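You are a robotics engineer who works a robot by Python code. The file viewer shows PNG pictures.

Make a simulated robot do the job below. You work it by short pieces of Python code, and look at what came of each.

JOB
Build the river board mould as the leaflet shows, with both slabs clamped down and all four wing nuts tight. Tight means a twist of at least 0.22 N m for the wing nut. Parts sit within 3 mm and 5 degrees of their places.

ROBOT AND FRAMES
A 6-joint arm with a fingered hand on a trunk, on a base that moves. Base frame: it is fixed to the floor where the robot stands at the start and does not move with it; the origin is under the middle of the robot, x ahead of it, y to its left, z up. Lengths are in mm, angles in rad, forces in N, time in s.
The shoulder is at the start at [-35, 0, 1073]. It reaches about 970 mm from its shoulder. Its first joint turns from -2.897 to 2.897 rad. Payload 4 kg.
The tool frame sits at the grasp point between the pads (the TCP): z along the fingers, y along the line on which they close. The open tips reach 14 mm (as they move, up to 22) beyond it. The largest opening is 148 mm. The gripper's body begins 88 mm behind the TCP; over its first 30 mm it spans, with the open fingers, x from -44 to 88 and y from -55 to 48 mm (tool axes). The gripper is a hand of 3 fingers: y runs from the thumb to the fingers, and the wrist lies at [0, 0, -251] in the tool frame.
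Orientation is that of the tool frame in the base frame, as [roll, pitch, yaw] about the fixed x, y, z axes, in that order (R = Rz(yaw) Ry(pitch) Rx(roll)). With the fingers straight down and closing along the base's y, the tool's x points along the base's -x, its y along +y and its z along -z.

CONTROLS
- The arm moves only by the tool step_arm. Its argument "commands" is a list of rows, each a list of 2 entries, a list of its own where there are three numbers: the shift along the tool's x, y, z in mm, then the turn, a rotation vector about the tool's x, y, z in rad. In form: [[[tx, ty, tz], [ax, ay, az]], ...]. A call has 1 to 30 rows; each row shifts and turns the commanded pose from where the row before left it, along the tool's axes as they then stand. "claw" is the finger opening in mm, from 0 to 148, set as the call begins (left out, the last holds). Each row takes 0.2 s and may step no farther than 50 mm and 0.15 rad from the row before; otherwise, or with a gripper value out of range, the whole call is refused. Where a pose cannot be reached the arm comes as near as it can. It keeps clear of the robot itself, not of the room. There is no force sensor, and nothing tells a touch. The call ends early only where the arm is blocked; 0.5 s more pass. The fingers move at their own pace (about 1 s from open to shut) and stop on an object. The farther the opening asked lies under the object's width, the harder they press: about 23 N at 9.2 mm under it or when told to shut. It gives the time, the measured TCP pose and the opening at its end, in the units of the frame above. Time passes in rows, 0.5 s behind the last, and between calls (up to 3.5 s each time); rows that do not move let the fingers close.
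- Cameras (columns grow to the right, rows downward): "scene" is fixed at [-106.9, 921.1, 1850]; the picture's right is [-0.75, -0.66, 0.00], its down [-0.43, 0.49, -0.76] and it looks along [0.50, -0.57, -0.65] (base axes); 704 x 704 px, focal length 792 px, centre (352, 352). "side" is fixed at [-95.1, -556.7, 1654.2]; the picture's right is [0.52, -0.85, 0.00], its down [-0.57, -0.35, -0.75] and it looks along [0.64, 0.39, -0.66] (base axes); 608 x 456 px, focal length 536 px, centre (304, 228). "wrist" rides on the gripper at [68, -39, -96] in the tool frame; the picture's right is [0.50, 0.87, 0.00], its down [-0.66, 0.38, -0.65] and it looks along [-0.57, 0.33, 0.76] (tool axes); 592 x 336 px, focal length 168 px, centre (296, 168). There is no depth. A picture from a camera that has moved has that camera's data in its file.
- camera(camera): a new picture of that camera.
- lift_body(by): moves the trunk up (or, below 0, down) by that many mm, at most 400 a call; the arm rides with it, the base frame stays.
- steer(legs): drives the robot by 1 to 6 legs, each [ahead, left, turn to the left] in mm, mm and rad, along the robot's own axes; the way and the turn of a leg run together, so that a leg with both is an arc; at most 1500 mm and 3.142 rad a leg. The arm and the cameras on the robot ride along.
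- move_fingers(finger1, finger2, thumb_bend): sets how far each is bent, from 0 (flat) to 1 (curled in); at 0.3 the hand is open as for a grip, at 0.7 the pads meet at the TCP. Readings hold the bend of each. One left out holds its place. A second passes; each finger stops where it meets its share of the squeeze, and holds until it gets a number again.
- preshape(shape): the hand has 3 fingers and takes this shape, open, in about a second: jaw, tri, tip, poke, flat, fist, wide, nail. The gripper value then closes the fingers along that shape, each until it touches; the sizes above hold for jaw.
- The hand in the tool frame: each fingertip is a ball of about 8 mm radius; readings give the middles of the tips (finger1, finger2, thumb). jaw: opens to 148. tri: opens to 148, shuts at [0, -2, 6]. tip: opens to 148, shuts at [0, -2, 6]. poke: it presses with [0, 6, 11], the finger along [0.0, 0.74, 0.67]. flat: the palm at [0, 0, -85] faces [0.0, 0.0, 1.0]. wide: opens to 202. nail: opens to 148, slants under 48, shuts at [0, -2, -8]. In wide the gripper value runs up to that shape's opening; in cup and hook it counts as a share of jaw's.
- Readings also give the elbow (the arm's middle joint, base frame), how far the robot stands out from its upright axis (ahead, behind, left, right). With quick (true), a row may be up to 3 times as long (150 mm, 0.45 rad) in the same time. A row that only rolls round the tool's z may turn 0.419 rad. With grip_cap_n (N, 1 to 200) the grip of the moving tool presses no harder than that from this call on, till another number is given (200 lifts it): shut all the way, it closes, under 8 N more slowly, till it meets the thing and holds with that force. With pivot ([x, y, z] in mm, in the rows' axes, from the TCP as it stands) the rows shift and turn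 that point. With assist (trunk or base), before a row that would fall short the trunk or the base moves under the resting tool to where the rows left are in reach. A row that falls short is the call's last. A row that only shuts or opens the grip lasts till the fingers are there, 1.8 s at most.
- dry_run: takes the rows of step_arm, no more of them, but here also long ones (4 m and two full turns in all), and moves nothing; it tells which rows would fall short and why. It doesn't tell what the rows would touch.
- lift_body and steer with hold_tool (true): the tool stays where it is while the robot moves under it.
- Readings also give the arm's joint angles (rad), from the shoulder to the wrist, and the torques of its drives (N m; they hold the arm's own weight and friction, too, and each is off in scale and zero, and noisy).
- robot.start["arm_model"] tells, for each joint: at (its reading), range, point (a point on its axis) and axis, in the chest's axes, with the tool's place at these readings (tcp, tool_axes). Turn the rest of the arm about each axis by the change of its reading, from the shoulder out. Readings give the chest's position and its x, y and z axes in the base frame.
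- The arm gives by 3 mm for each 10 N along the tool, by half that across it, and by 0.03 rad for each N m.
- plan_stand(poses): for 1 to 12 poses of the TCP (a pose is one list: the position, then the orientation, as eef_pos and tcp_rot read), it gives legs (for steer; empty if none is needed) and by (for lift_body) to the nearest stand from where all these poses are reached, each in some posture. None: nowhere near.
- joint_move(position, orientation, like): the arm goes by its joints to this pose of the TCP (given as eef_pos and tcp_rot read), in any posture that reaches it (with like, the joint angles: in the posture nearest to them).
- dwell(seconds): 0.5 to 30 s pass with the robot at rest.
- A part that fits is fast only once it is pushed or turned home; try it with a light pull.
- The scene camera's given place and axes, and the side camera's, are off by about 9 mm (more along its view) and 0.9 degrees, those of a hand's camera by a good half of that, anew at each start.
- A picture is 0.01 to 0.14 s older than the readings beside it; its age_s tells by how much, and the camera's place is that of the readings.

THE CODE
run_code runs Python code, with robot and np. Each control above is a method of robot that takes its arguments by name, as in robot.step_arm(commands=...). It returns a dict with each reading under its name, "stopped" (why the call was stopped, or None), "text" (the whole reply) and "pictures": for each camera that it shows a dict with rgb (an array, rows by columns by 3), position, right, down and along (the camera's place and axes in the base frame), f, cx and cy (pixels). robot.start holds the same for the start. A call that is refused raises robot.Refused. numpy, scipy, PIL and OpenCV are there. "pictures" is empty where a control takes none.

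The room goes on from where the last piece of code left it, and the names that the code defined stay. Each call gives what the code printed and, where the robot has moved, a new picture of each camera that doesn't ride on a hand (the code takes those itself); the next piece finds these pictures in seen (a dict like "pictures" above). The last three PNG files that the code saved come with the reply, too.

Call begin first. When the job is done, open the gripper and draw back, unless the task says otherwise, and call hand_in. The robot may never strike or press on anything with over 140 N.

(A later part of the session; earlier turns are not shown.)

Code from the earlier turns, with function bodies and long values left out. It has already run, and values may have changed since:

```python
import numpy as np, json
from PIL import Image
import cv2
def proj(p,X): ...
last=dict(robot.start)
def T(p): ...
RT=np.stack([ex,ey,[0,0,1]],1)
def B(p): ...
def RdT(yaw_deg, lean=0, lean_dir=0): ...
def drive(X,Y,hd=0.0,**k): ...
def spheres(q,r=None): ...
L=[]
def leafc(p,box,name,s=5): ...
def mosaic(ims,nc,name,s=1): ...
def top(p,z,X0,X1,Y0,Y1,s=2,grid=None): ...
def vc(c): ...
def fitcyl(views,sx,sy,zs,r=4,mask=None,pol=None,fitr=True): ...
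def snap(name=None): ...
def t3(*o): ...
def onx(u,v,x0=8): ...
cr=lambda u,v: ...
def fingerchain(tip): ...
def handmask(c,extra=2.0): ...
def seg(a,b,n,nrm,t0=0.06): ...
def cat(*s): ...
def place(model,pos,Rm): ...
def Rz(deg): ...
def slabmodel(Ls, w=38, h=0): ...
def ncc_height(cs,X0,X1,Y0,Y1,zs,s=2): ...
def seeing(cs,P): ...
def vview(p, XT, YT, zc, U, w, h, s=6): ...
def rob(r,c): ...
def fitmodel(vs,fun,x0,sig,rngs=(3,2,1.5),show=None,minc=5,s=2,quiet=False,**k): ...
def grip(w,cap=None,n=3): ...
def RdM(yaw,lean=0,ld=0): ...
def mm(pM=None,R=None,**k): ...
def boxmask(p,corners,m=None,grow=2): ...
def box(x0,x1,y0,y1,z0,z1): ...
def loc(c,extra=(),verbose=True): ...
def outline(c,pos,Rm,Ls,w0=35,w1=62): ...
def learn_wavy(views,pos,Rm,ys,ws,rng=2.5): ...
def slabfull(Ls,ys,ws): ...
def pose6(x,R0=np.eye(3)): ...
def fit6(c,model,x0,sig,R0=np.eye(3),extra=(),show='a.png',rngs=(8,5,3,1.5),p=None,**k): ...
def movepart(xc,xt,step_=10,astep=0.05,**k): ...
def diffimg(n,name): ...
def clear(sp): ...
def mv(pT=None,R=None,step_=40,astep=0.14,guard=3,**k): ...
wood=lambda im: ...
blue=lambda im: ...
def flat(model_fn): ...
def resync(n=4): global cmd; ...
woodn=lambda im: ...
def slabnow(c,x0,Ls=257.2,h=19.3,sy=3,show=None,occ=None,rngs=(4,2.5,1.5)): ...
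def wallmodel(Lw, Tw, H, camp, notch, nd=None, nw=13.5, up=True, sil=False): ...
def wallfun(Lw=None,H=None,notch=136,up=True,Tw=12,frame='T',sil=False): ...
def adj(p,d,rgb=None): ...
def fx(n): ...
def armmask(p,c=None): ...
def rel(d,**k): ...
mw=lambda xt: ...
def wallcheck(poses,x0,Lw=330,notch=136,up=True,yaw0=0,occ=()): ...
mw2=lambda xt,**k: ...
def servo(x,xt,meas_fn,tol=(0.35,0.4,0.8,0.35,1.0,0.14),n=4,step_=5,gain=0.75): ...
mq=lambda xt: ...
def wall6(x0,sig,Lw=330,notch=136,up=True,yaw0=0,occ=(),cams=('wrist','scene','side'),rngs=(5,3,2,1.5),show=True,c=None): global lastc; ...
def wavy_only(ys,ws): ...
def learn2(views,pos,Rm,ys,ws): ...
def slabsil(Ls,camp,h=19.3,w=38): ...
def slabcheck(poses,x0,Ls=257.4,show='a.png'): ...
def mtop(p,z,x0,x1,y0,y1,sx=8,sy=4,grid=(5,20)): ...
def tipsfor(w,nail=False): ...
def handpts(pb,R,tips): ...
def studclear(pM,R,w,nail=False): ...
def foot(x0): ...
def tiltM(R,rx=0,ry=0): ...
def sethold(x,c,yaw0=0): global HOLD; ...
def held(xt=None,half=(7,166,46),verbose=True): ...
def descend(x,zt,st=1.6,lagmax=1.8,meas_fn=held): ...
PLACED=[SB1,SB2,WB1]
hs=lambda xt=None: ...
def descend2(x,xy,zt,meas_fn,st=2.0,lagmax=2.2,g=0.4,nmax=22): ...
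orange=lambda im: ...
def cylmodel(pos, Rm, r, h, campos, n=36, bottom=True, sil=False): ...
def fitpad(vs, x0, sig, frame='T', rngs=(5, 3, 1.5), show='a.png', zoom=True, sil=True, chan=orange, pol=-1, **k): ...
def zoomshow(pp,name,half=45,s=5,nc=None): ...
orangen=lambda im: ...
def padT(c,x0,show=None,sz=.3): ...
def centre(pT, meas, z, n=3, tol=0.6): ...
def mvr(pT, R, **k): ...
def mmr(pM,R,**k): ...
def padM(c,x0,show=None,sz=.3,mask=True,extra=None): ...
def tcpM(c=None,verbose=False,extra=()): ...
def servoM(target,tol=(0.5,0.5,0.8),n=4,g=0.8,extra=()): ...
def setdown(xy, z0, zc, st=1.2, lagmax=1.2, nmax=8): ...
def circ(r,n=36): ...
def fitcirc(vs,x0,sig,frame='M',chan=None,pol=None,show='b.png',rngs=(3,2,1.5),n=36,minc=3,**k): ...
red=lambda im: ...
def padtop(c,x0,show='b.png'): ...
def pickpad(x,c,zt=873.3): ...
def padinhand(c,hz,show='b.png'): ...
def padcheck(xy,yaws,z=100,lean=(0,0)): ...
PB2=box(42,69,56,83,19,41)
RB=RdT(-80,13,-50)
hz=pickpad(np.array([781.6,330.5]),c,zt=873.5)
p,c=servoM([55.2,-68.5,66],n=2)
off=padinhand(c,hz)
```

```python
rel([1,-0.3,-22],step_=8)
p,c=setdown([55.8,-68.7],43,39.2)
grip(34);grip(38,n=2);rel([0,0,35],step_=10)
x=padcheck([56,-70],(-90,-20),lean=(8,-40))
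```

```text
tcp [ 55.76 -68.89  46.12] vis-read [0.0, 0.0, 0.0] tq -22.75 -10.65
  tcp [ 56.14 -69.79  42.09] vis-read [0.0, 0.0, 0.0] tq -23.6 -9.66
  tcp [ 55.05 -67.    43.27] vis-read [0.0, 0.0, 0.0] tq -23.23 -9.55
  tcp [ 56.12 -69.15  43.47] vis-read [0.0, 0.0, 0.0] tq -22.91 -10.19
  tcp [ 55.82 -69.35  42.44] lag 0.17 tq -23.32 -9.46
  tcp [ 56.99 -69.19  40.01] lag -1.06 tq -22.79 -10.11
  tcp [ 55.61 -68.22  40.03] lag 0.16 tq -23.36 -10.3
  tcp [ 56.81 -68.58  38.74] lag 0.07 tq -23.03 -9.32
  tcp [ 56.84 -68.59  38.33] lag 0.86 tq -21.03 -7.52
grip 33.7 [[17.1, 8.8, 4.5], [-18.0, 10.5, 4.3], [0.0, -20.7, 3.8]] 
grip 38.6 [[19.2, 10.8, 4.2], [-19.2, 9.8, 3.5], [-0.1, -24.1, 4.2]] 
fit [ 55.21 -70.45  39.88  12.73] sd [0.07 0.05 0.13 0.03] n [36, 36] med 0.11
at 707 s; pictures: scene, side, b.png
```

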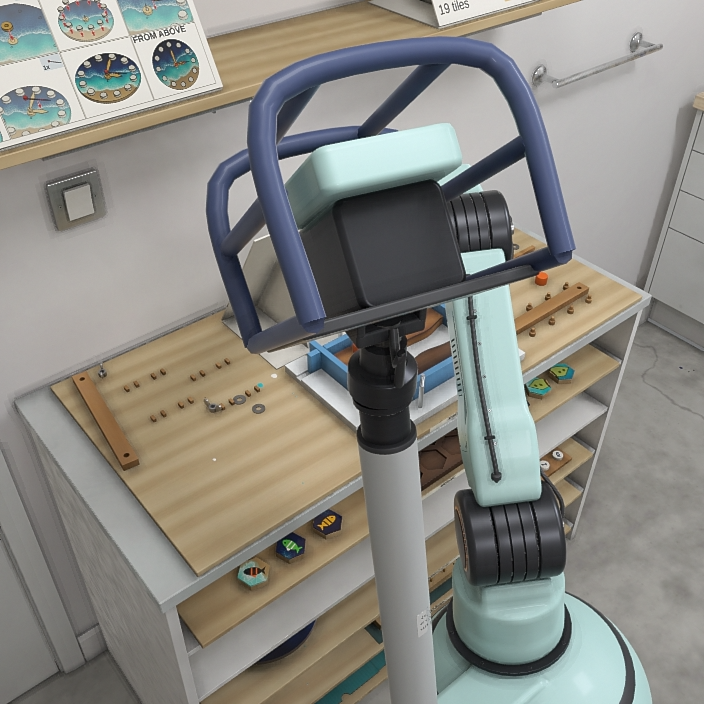

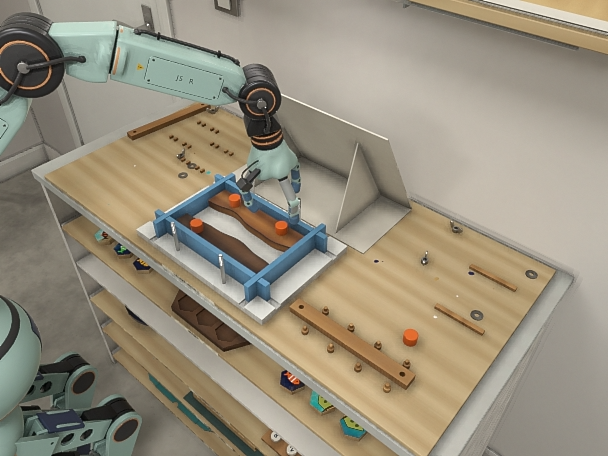

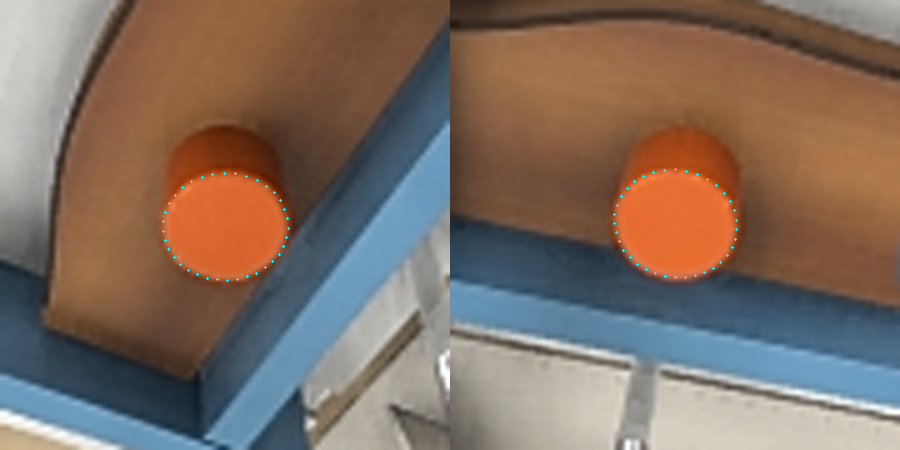

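```python
PB3=box(42,69,-83,-56,19,41);PLACED.append(PB3);print(last['shape'])
mmr([-30,60,170],RdM(-30),quiet=True,claw=44)
drive(108,-150);resync()
mv([573,-329,960],RdT(-30),quiet=True);mv([573,-329,905],step_=20)
c=snap('a.png');x=padtop(c,[573,-329]);print(T(c['m'][0]))
```

```text
jaw
base [106.44, -136.432, 0.007] None
t 713.5 T [ 511.1 -345.9 1046. ] z-axis [-0.002, 0.003, -1.0] yaw -29.4 w 43.3 q [0.494, 0.152, 0.0, 1.646, 0.093, 1.189, -1.574] stopped None
resync [-1.39  0.16  1.26 -3.19 -1.62 -1.41] [0.57 0.16 0.53 3.23 1.05 2.39]
mv [ 573. -329.  905.] err [-1.77  0.21 -0.5 ] [-2.24  1.3  -1.21] w 43.3 q [0.38, 0.42, 0.0, 1.65, 0.08, 0.91, -1.47] 
fit [ 573.85 -329.39  880.7    12.77] sd [0.09 0.06 0.1  0.04] n [36] med 0.113
[ 570.97 -328.81  904.38]
at 719 s; pictures: scene, side, a.png, b.png
```

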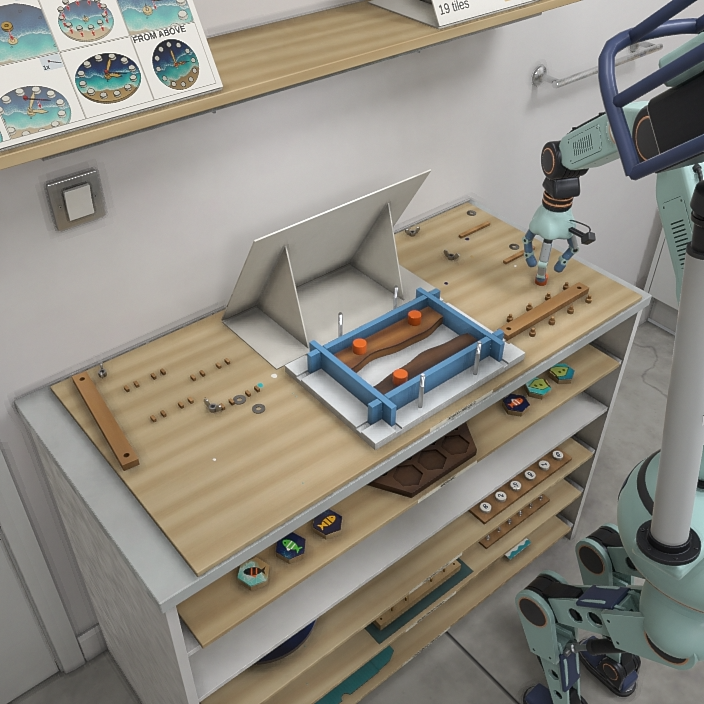

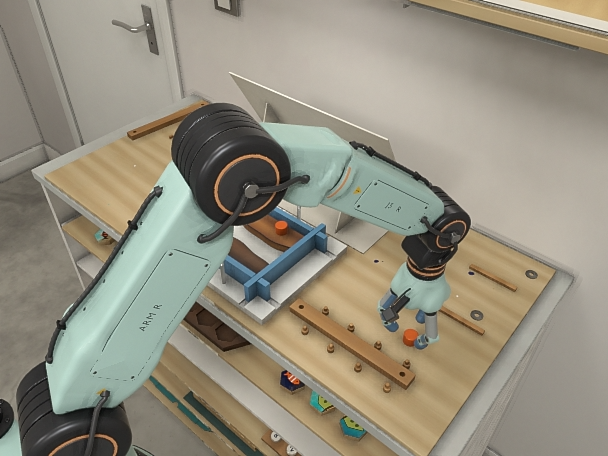

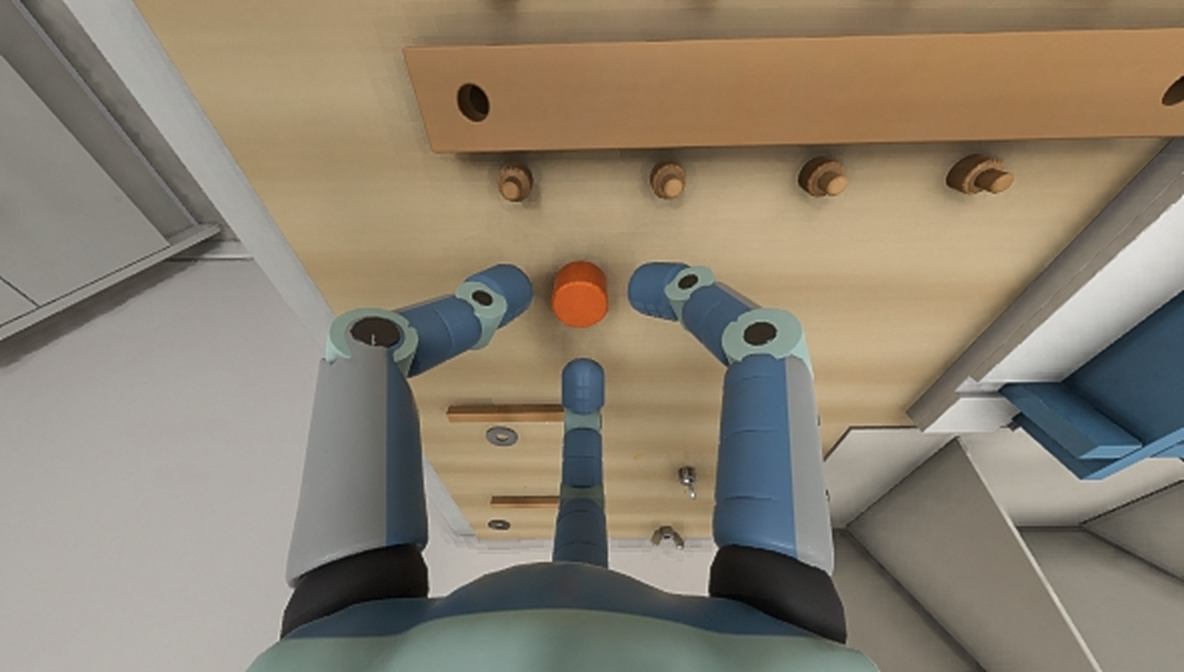

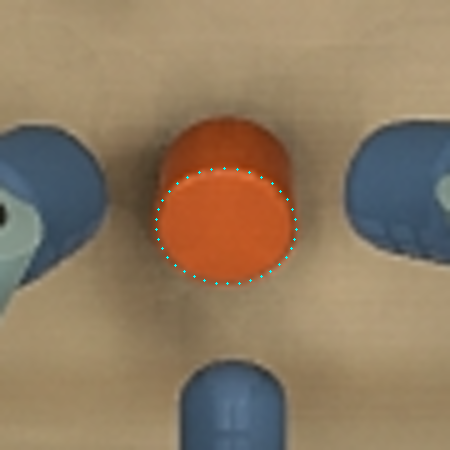

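```python
hz=pickpad(x-[0.5,0,0,0],c);print(hz)
mv([560,-320,1000],quiet=True);mm([-56,-70,120],RdM(-30),quiet=True);mm([-56,-70,68],quiet=True,step_=20)
p,c=servoM([-56.2,-69.6,66],n=2);off=padinhand(c,hz,'a.png');print(off)
assert abs(off[0]-1.2)<1.8 and abs(off[1])<1.5
rel([0,0,-22],step_=8)
p,c=setdown([-56.2,-69.6],42.5,19.3+hz)
grip(28);grip(34,n=2);rel([0,0,35],step_=10)
x=padcheck([-56,-70],(-30,50,-120))
```

```text
at [ 573.79 -329.85  880.34] want [ 573.35 -329.39  879.3 ]
grip 29.1 [[19.9, 11.4, 5.8], [-19.6, 11.7, 7.0], [0.0, -23.4, 6.1]] 
grip 24.2 [[16.2, 8.6, 5.1], [-16.8, 9.5, 4.2], [0.6, -19.3, 4.2]] 
20.040482306643753
  tcp [-56.26 -70.5   67.31] vis-read [0.9, -0.3, -0.5] tq -17.04 -8.84
  tcp [-56.11 -70.22  66.15] vis-read [1.1, -0.2, -0.7] tq -17.03 -8.92
  tcp [-56.16 -69.3   66.06] vis-read [-0.0, -0.4, 0.1] tq -17.35 -8.96
fit [-54.51 -69.51  66.42  13.01] sd [0.1  0.05 0.1  0.04] n [36] med 0.087
[ 1.65 -0.22]
  tcp [-56.16 -69.62  45.33] vis-read [-0.3, -0.4, -0.6] tq -17.46 -8.51
  tcp [-56.75 -69.15  42.05] vis-read [-0.6, -0.7, -0.2] tq -16.85 -9.13
  tcp [-55.85 -69.85  42.11] vis-read [-0.3, 0.3, -0.4] tq -16.71 -8.4
  tcp [-56.2  -69.5   40.25] lag -0.66 tq -16.87 -8.82
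  tcp [-56.2  -69.57  39.2 ] lag -0.51 tq -17.17 -8.38
  tcp [-56.11 -69.59  38.4 ] lag -0.1 tq -16.92 -8.31
  tcp [-56.04 -69.53  38.08] lag 0.78 tq -14.95 -7.74
grip 27.2 [[16.9, 10.5, 5.1], [-18.2, 9.9, 4.8], [0.0, -20.1, 5.3]] 
grip 33.3 [[19.6, 10.5, 5.1], [-19.5, 10.8, 3.7], [0.3, -23.0, 5.3]] 
fit [-55.41 -70.29  40.11  12.71] sd [0.04 0.04 0.08 0.03] n [32, 36, 36] med 0.14
at 746 s; pictures: scene, side, a.png, b.png
```

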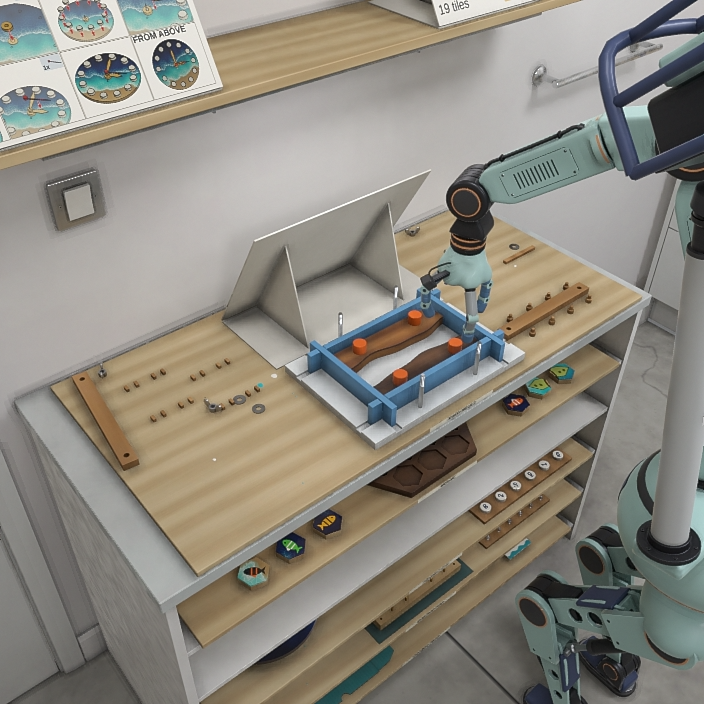

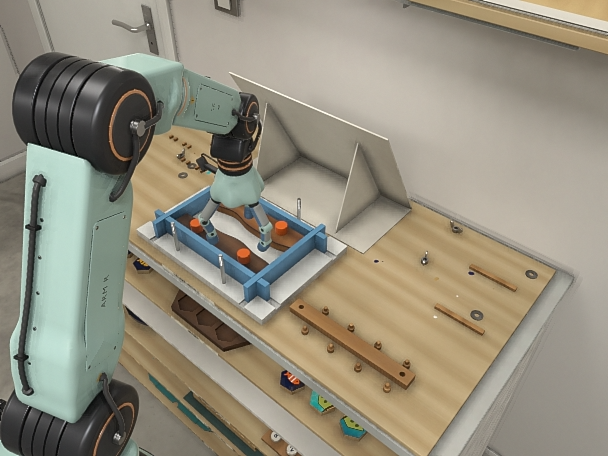

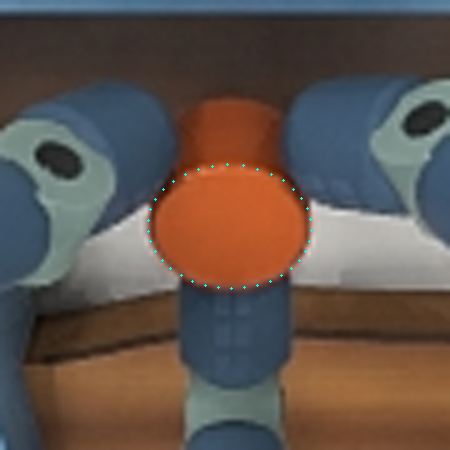

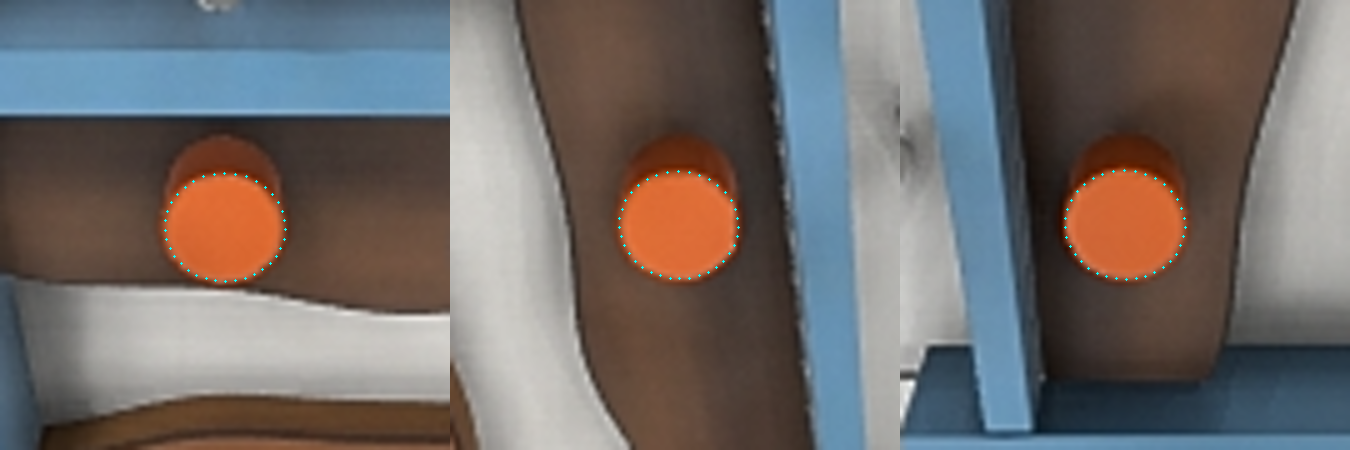

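```python
PB4=box(-69,-42,-83,-56,19,41);PLACED.append(PB4)
OV=[]
for pM,yaw in (([0,-60,130],-120),([10,0,130],-30),([-20,40,130],50)):
    mmr(pM,RdM(yaw),quiet=True,claw=148);p,c=tcpM(verbose=True);OV.append(c)
vs=[(vc(c),handmask(c)) for c in OV]
for xy in ((-56,70),(56,70),(56,-70),(-56,-70)):
    fitcirc(vs,[xy[0],xy[1],40,12.8],[3,3,1,.3],show=None)
ims=[mtop(vc(c),19.3,-130,130,-190,190,2,2,grid=None) for c in OV]
lf=leafc(L[14],(255,215,365,300),None,8);lf=cv2.resize(lf,(760,520))
mosaic(ims+[lf],2,'a.png')
```

```text
loc d [-0.31 -1.04 -0.08  0.23 -0.88 -0.75] tcp [ -1.46 -59.99 130.83] tilt [ 4.02  2.54 -1.1 ]
loc d [ 0.06  0.37 -0.66  0.73 -1.62 -1.63] tcp [ 10.12  -1.14 130.12] tilt [ 0.9  -0.68 -2.08]
loc d [-0.17  0.75 -0.03 -0.    1.19  1.33] tcp [-20.42  39.03 129.65] tilt [-1.68 -2.2   5.99]
fit [-56.51  68.57  41.87  12.69] sd [0.04 0.12 0.27 0.03] n [0, 36, 36] med 0.091
fit [54.58 69.3  41.44 12.65] sd [0.19 0.16 0.32 0.04] n [0, 36, 36] med 0.093
fit [ 54.55 -69.96  41.2   12.74] sd [0.1  0.07 0.19 0.04] n [36, 36, 21] med 0.124
fit [-55.49 -69.89  41.01  12.62] sd [0.04 0.09 0.19 0.03] n [36, 36, 0] med 0.09
at 752 s; pictures: scene, side, a.png
```

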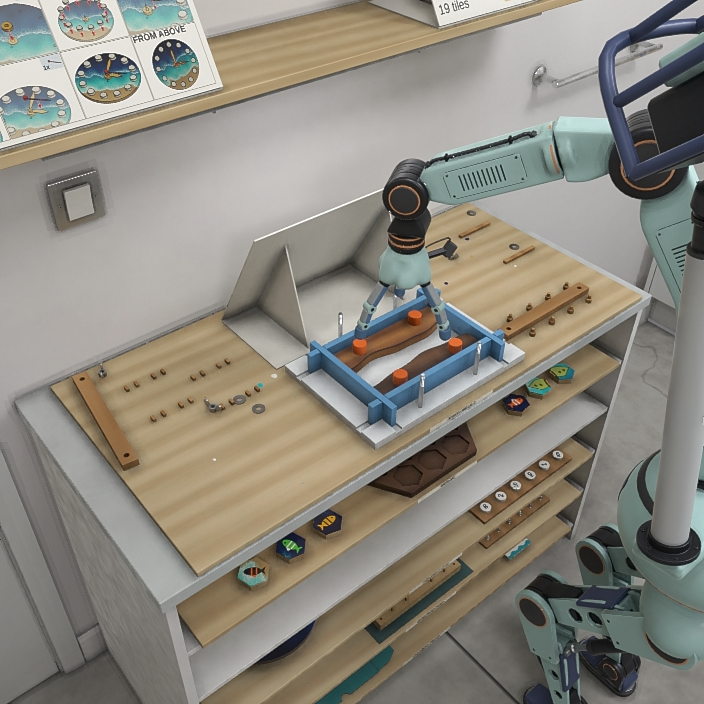

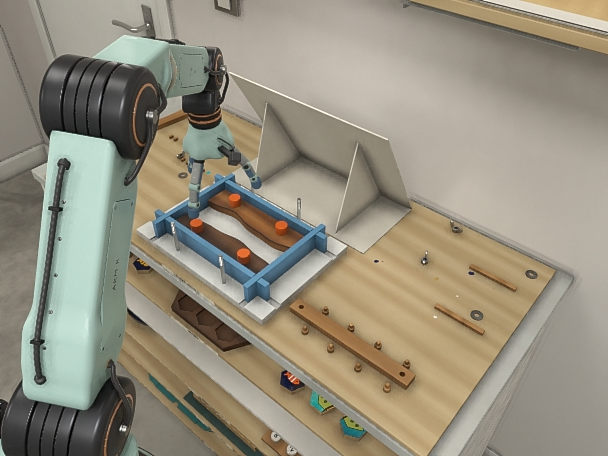

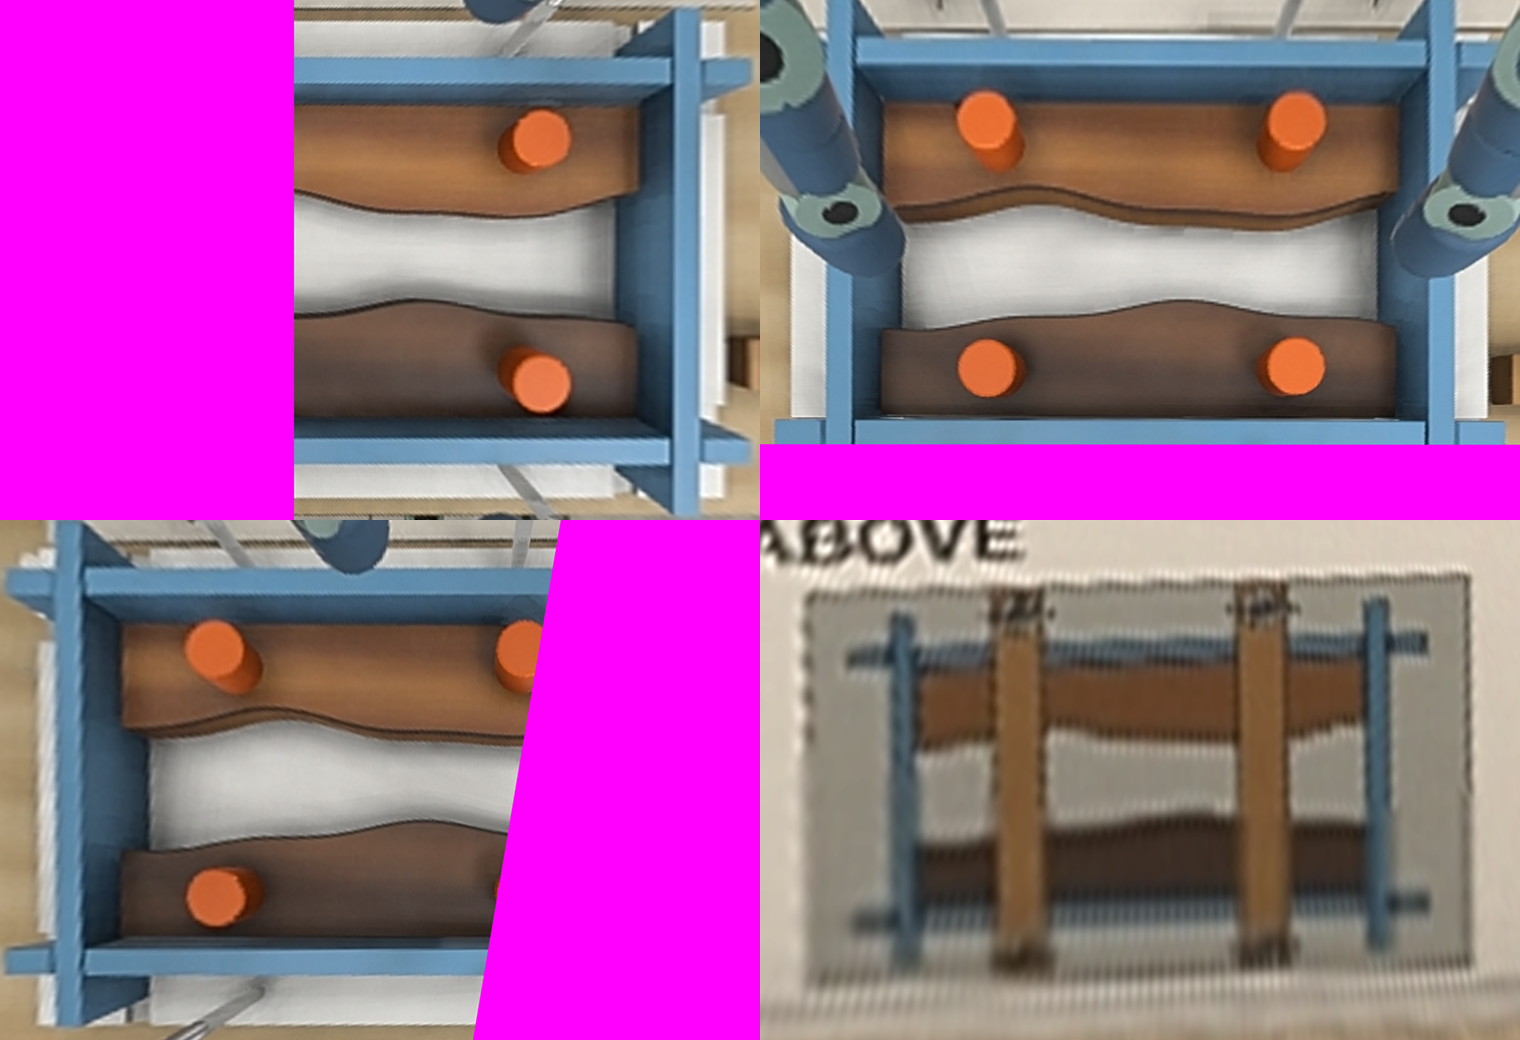

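```python
BV=[]
for pos,yaw in (([520,-235,960],-30),([500,-200,960],-120),([490,-235,950],-210),([500,-270,960],60)):
    mvr(pos,RdT(yaw),quiet=True,claw=148);c=snap();BV.append(c)
mosaic([c['rgb'] for c in BV],2,'a.png',1.2)
mosaic([top(vc(c),874,440,570,-390,-80,s=4,grid=20) for c in (BV[0],BV[2])],1,'b.png')
```

```text
at 769 s; pictures: scene, side, a.png, b.png
```

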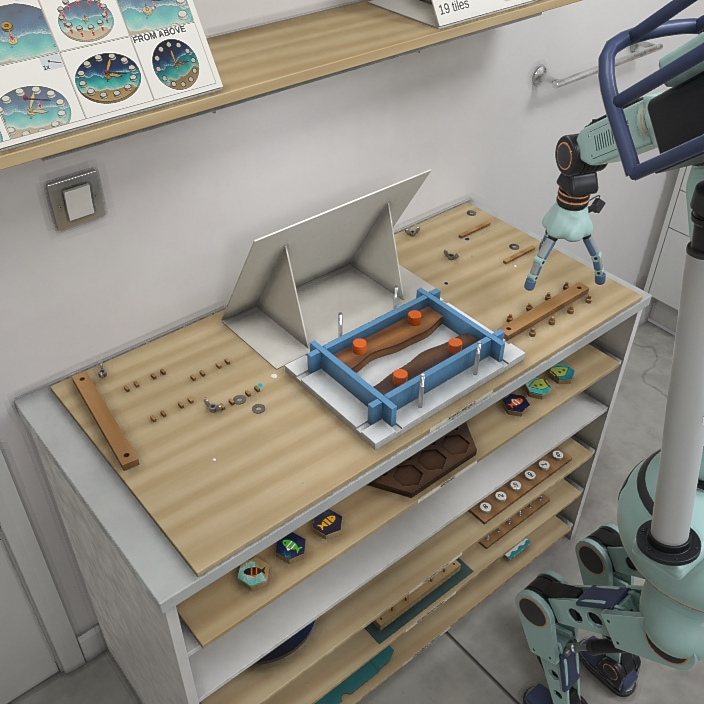

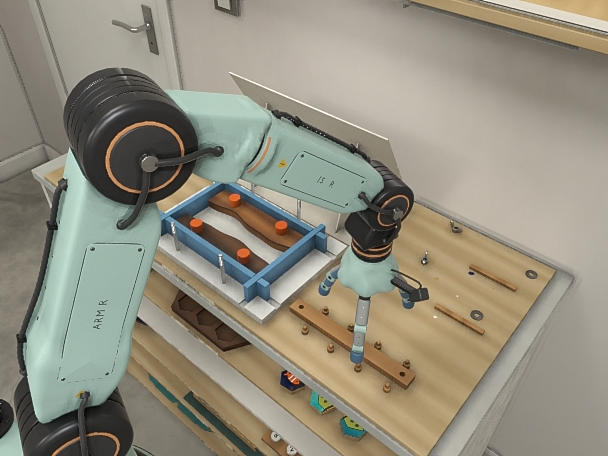

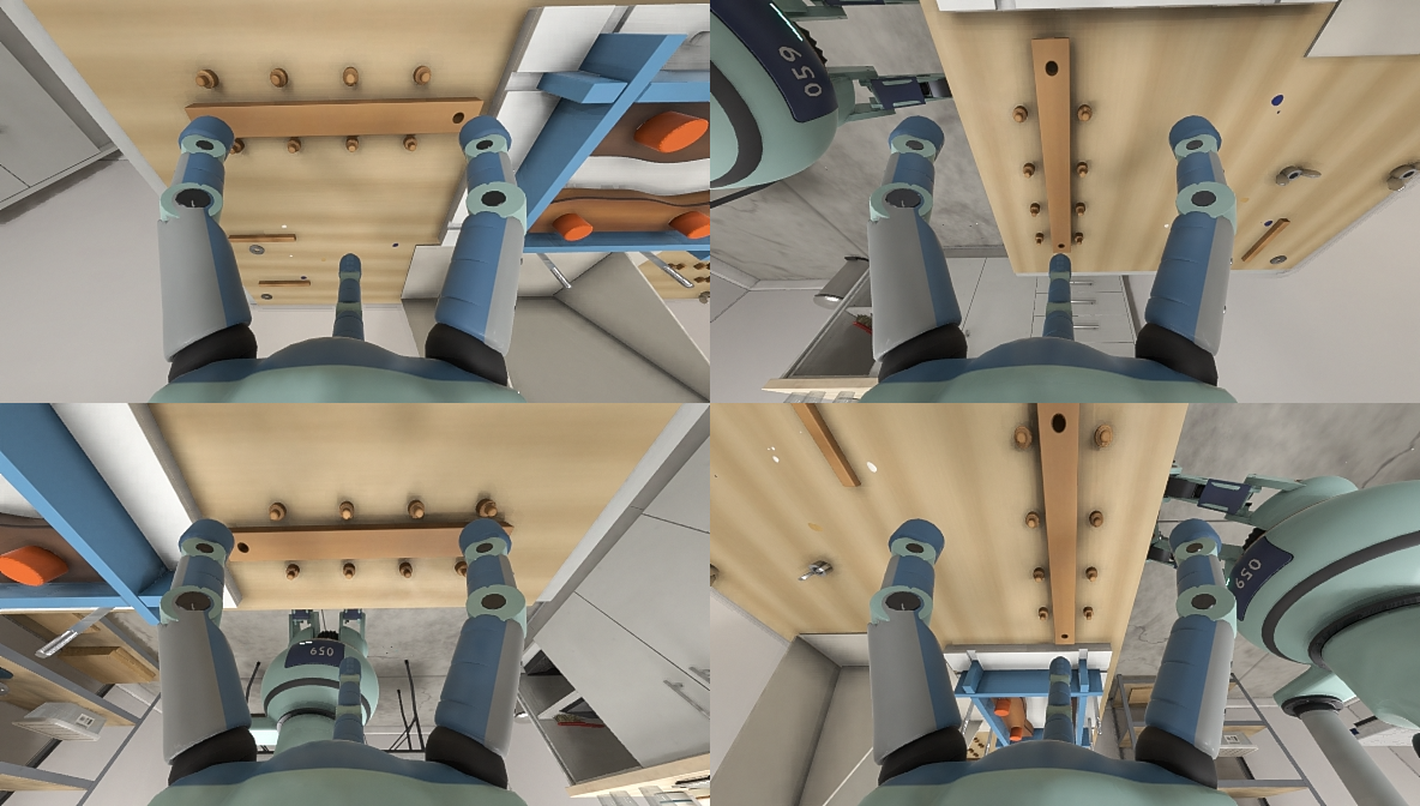

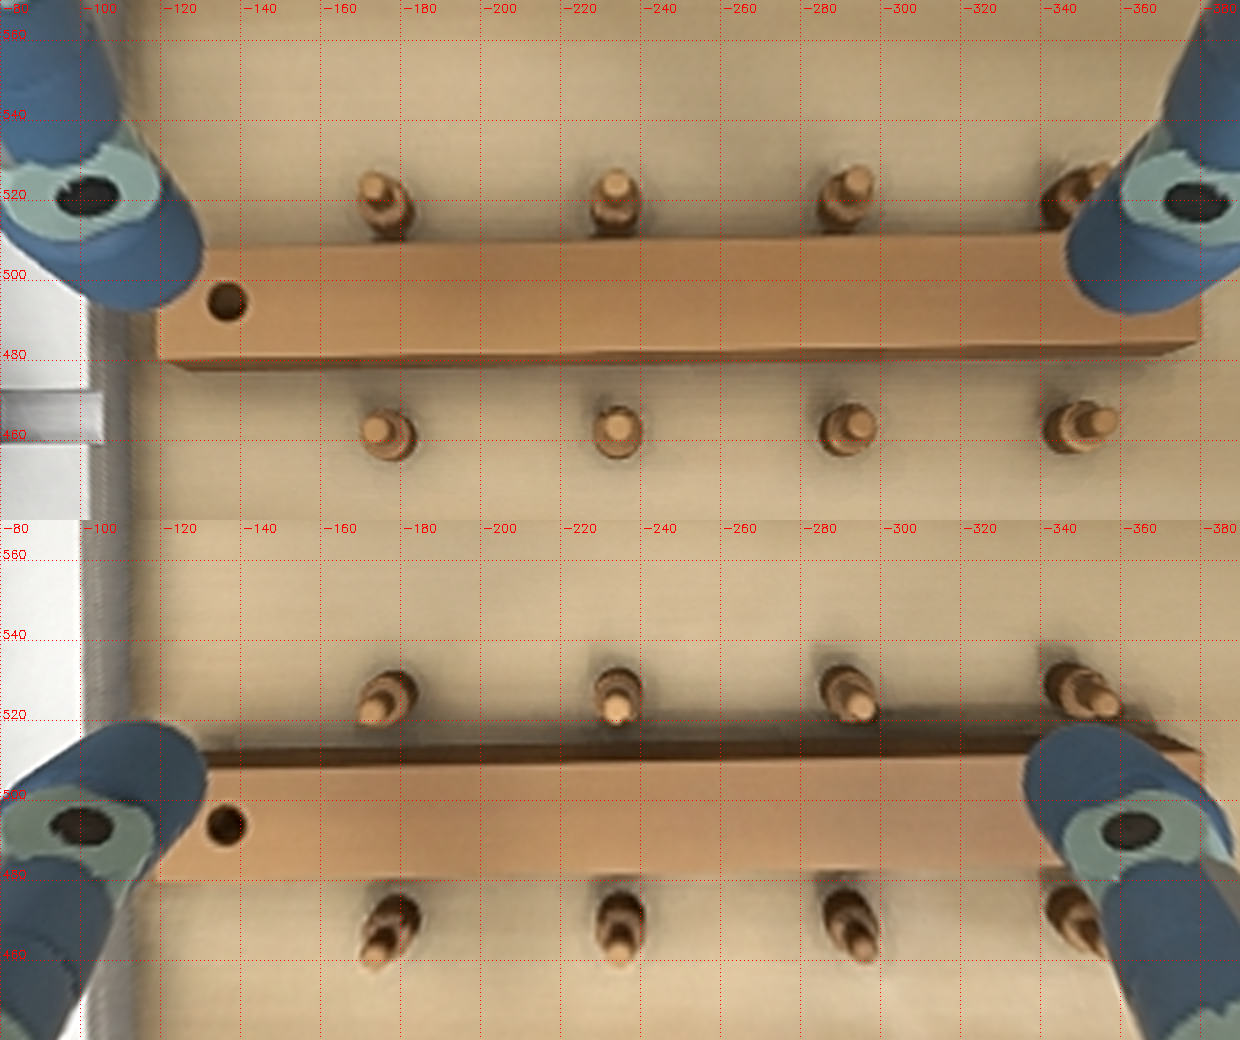

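```python
def barmodel(camp,Lb=260,Wb=28,Hb=14,hs=112,hr=5,holes=True):
    # origin bottom centre, length along x
    cx,cy,cz=camp;S=[];a,b=Lb/2,Wb/2
    for s in(-1,1):
        S.append(seg([-a,s*b,Hb],[a,s*b,Hb],50,[0,s,0],0.02));S.append(seg([s*a,-b,Hb],[s*a,b,Hb],6,[s,0,0],0.12))
        if s*cy>b+8: S.append(seg([-a,s*b,0],[a,s*b,0],40,[0,s*.2,-1],0.02))
        if s*cx>a+8: S.append(seg([s*a,-b,0],[s*a,b,0],6,[s*.2,0,-1],0.12))
        if holes:
            P,D_,N=circ(hr,12);S.append((P+[s*hs,0,Hb],D_,N))
    return cat(*S)
def fitbarT(vs,x0,sig,rngs=(3,2,1.5),show='a.png',**k):
    # X,Y,z,yaw,L,W,H,hs,hr
    pos0,R0=B(x0[:3]),RT@Rz(x0[3]);cp={id(p):(p['position']-pos0)@R0 for p,m in vs}
    def fun(x,p):
        c_=cp[id(p)];c_=np.array([np.sign(c_[0])*(1000 if abs(c_[0])>140 else 0),np.sign(c_[1])*(1000 if abs(c_[1])>24 else 0),100])
        return place(barmodel(c_,*x[4:9]),B(x[:3]),RT@Rz(x[3]))
    return fitmodel(vs,fun,x0,sig,rngs,show=show,minc=4,**k)
vs=[(vc(c),handmask(c)) for c in BV]
xb=fitbarT(vs,[496,-249,860.3,90.8,260,28,14,112,5],[3,3,1,1,3,2,2,2,1],s=1)
for v in vs: fitbarT([v],xb,[3,3,.05,1,.1,2,2,.05,1],show=None)
for u0,u1 in (((616,183),(617,708)),((618,427),(618,953))):
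    pa=B([570-u0[1]/4,-80-u0[0]/4,874]);pb=B([570-(u1[1]-520)/4,-80-u1[0]/4,874])
    print('peg top',t3((vs[0][0],*proj(vs[0][0],pa)),(vs[2][0],*proj(vs[2][0],pb))))
```

```text
fit [ 496.02 -249.95  860.08   90.98  257.98   27.61   14.7   112.56    4.76] sd [0.01 0.06 0.12 0.01 0.17 0.03 0.13 0.06 0.04] n [147, 128, 117, 128] med 0.167
fit [ 495.91 -249.85  860.1    90.95  258.03   27.4    14.51  112.57    4.81] sd [0.06 0.14 0.05 0.02 0.1  0.07 0.18 0.05 0.08] n [145] med 0.153
fit [ 496.39 -250.12  860.08   91.1   258.05   27.39   16.1   112.52    4.24] sd [0.03 0.08 0.05 0.02 0.1  0.07 0.19 0.05 0.09] n [127] med 0.128
fit [ 496.07 -249.7   860.09   91.04  258.     27.81   14.93  112.57    4.85] sd [0.07 0.21 0.05 0.02 0.1  0.08 0.16 0.05 0.12] n [119] med 0.104
fit [ 495.85 -249.79  860.08   91.07  258.01   27.37   15.48  112.55    4.83] sd [0.03 0.08 0.05 0.02 0.1  0.06 0.17 0.05 0.05] n [128] med 0.136
peg top (array([ 523.47, -234.15,  875.56]), [0.2, 0.2])
peg top (array([ 462.94, -234.53,  875.85]), [0.0, 0.0])
at 769 s; pictures: a.png
```

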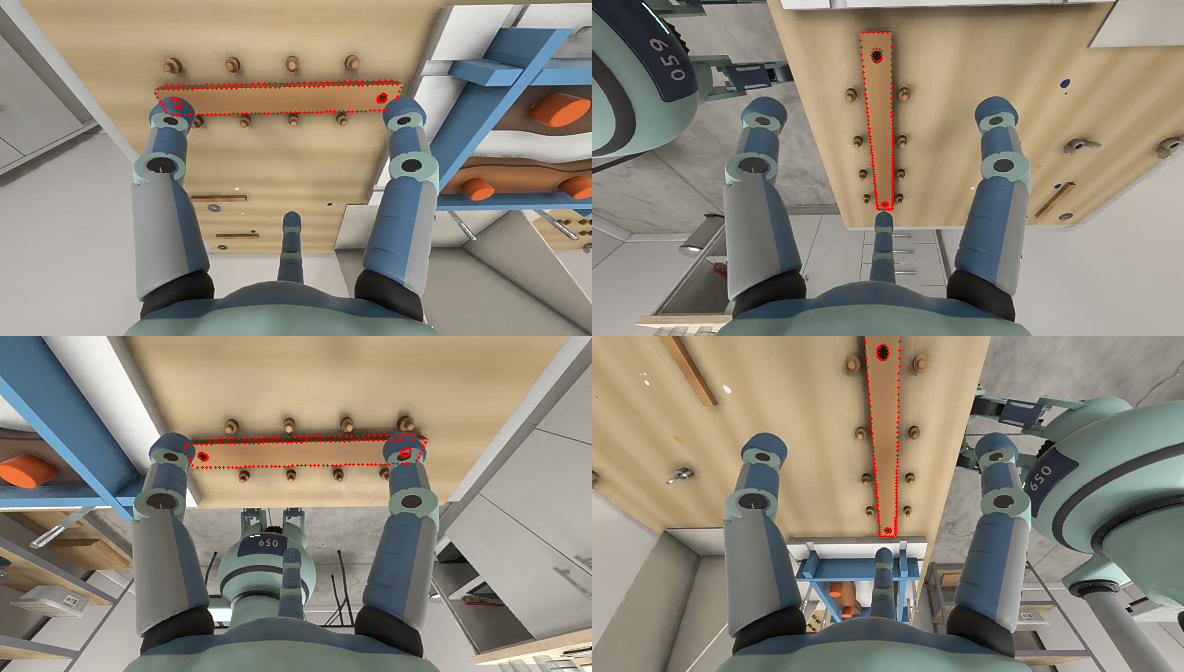

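```python
mv([495,-250,960],RdT(-50),quiet=True,claw=52);mv(None,RdT(-160),quiet=True);mv([488.7,-250,940],RdT(-269))
mv([488.7,-250,900],step_=15)
c=snap('b.png');x=fitbarT([(vc(c),handmask(c))],[496.05,-249.9,860.1,91,256.8,27.5,15.7,112,4.8],[3,3,.3,1,.1,.2,.1,.05,.2],s=2);print(T(c['m'][0]),last['fingertips'])
```

```text
mv [ 488.7 -250.   940. ] err [-0.23 -0.65  0.9 ] [ 5.96  2.68 -6.87] w 52.4 q [0.29, 0.13, 0.0, 1.99, 0.07, 0.85, 2.8] 
mv [ 488.7 -250.   900. ] err [-0.18  0.78  1.1 ] [ 3.94  3.66 -1.87] w 52.4 q [0.28, 0.2, 0.0, 2.03, 0.08, 0.74, 2.8] 
fit [ 496.87 -249.82  860.12   91.03  256.85   27.3    15.73  111.98    4.52] sd [0.08 0.48 0.28 0.02 0.1  0.07 0.1  0.05 0.1 ] n [110] med 0.075
[ 488.59 -250.16  901.39] [[28.7, 17.1, 6.1], [-29.1, 16.8, 6.4], [0.4, -34.0, 5.6]]
at 779 s; pictures: scene, side, b.png, a.png
```

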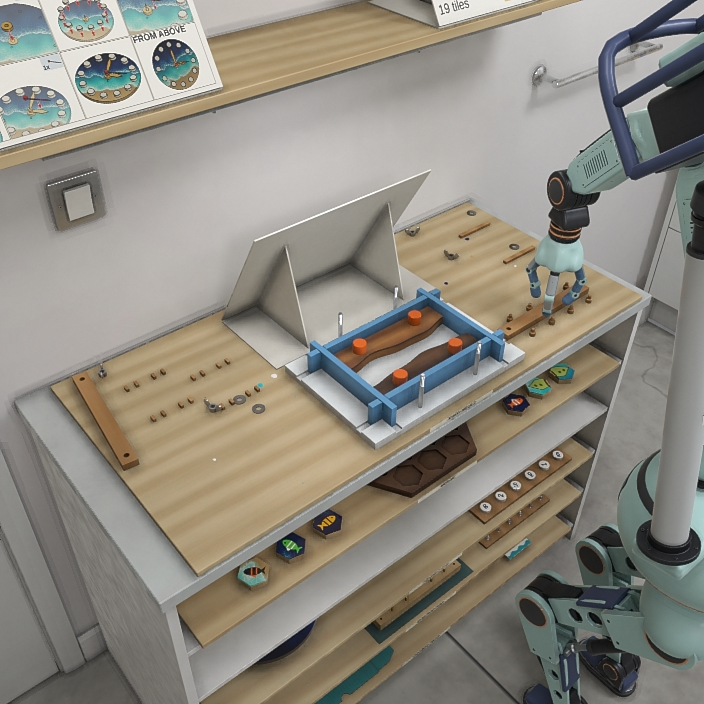

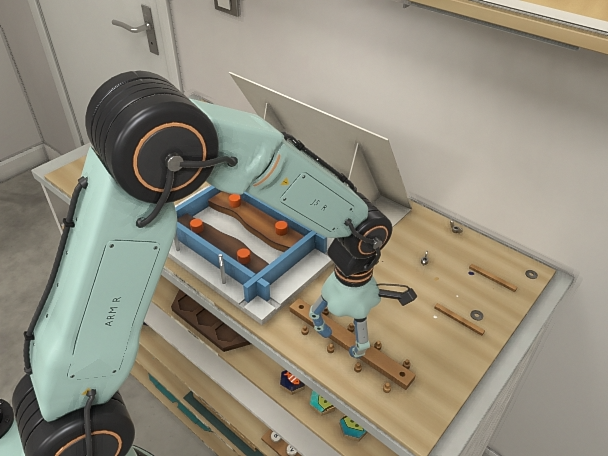

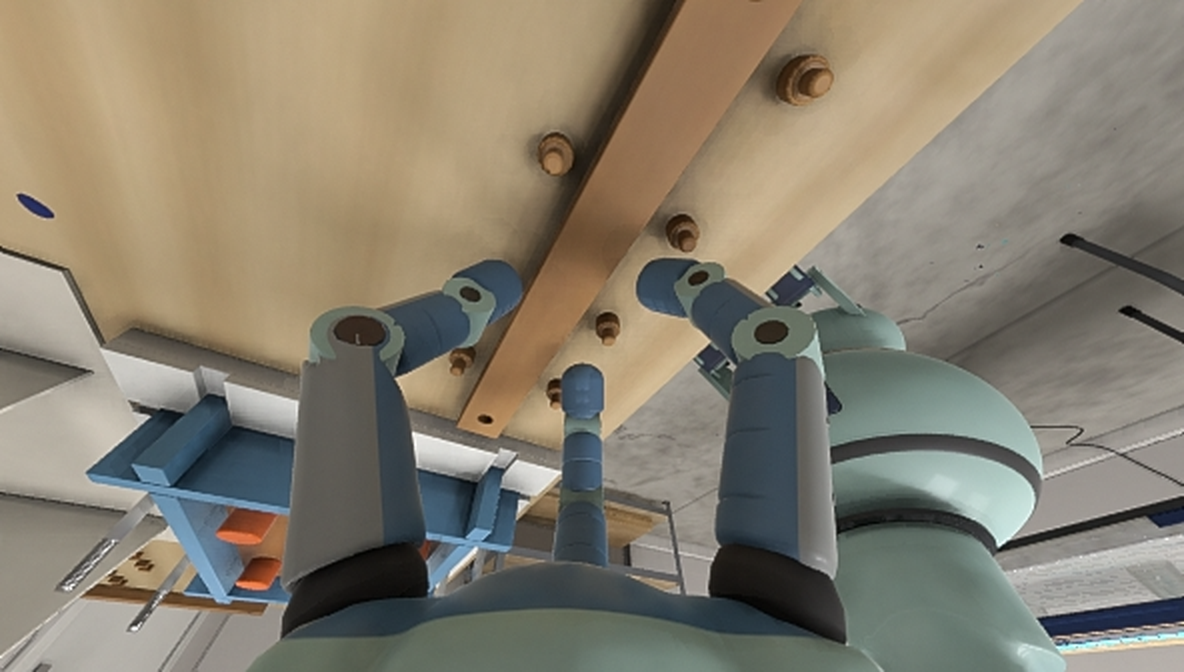

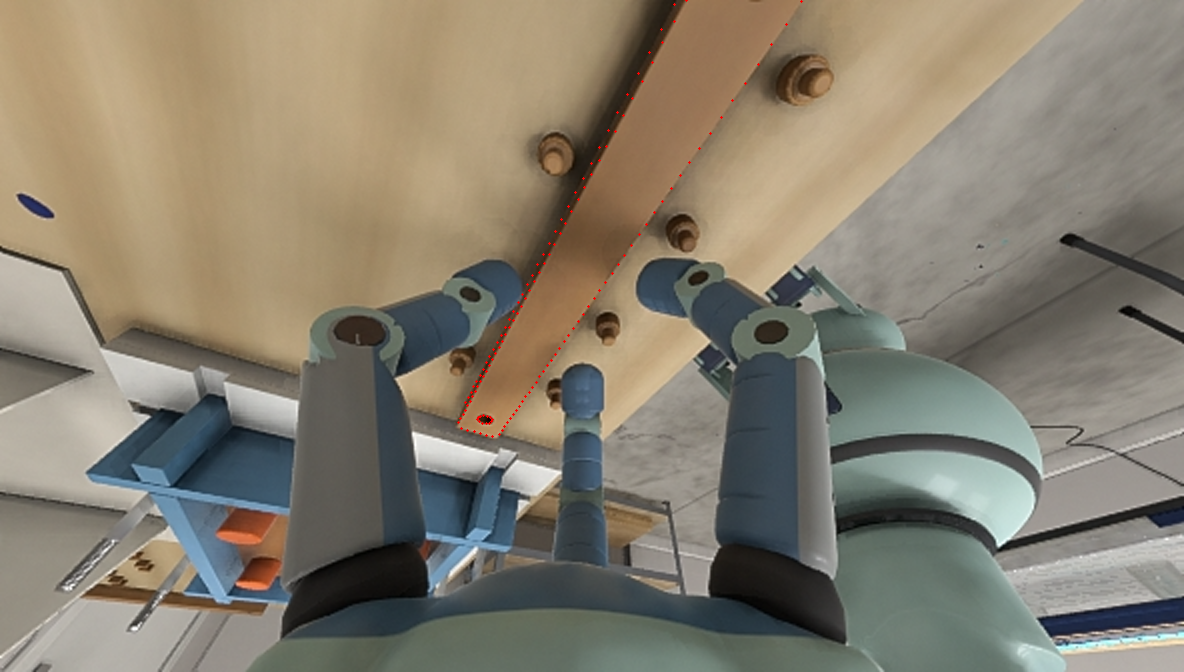

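```python
mv([489.2,-250.3,882],step_=8,quiet=True);c=snap();print(T(c['m'][0]),last['joint torques'])
mv([489.2,-250.3,874.6],step_=3,quiet=True);c=snap();print(T(c['m'][0]),last['joint torques'])
grip(42,cap=14);grip(33,n=5);c0=snap()
mv([489.2,-250.3,885],step_=4,quiet=True);c1=snap();print(last['fingertips'])
mv([489.2,-250.3,905],step_=8,quiet=True);c=snap();print(last['fingertips'])
mosaic([c0['rgb'],c['rgb']],1,'a.png',1.8)
```

```text
[ 489.7  -251.3   884.94] [1.29, -17.58, 0.3, -8.17, -0.02, -0.2, -0.01]
[ 489.55 -250.84  877.78] [1.27, -14.37, 0.36, -6.13, -0.28, -0.16, -0.02]
grip 39.6 [[20.6, 13.7, 5.1], [-18.7, 12.3, 3.8], [0.1, -28.8, 6.4]] 
grip 38.2 [[12.7, 11.3, 1.7], [-12.6, 10.3, 2.2], [0.0, -27.6, 4.2]] 
[[12.7, 11.3, 1.7], [-12.6, 10.3, 2.2], [0.0, -27.6, 4.2]]
[[11.8, 11.3, 1.9], [-10.6, 11.0, 1.8], [0.0, -27.6, 4.2]]
at 786 s; pictures: scene, side, a.png
```

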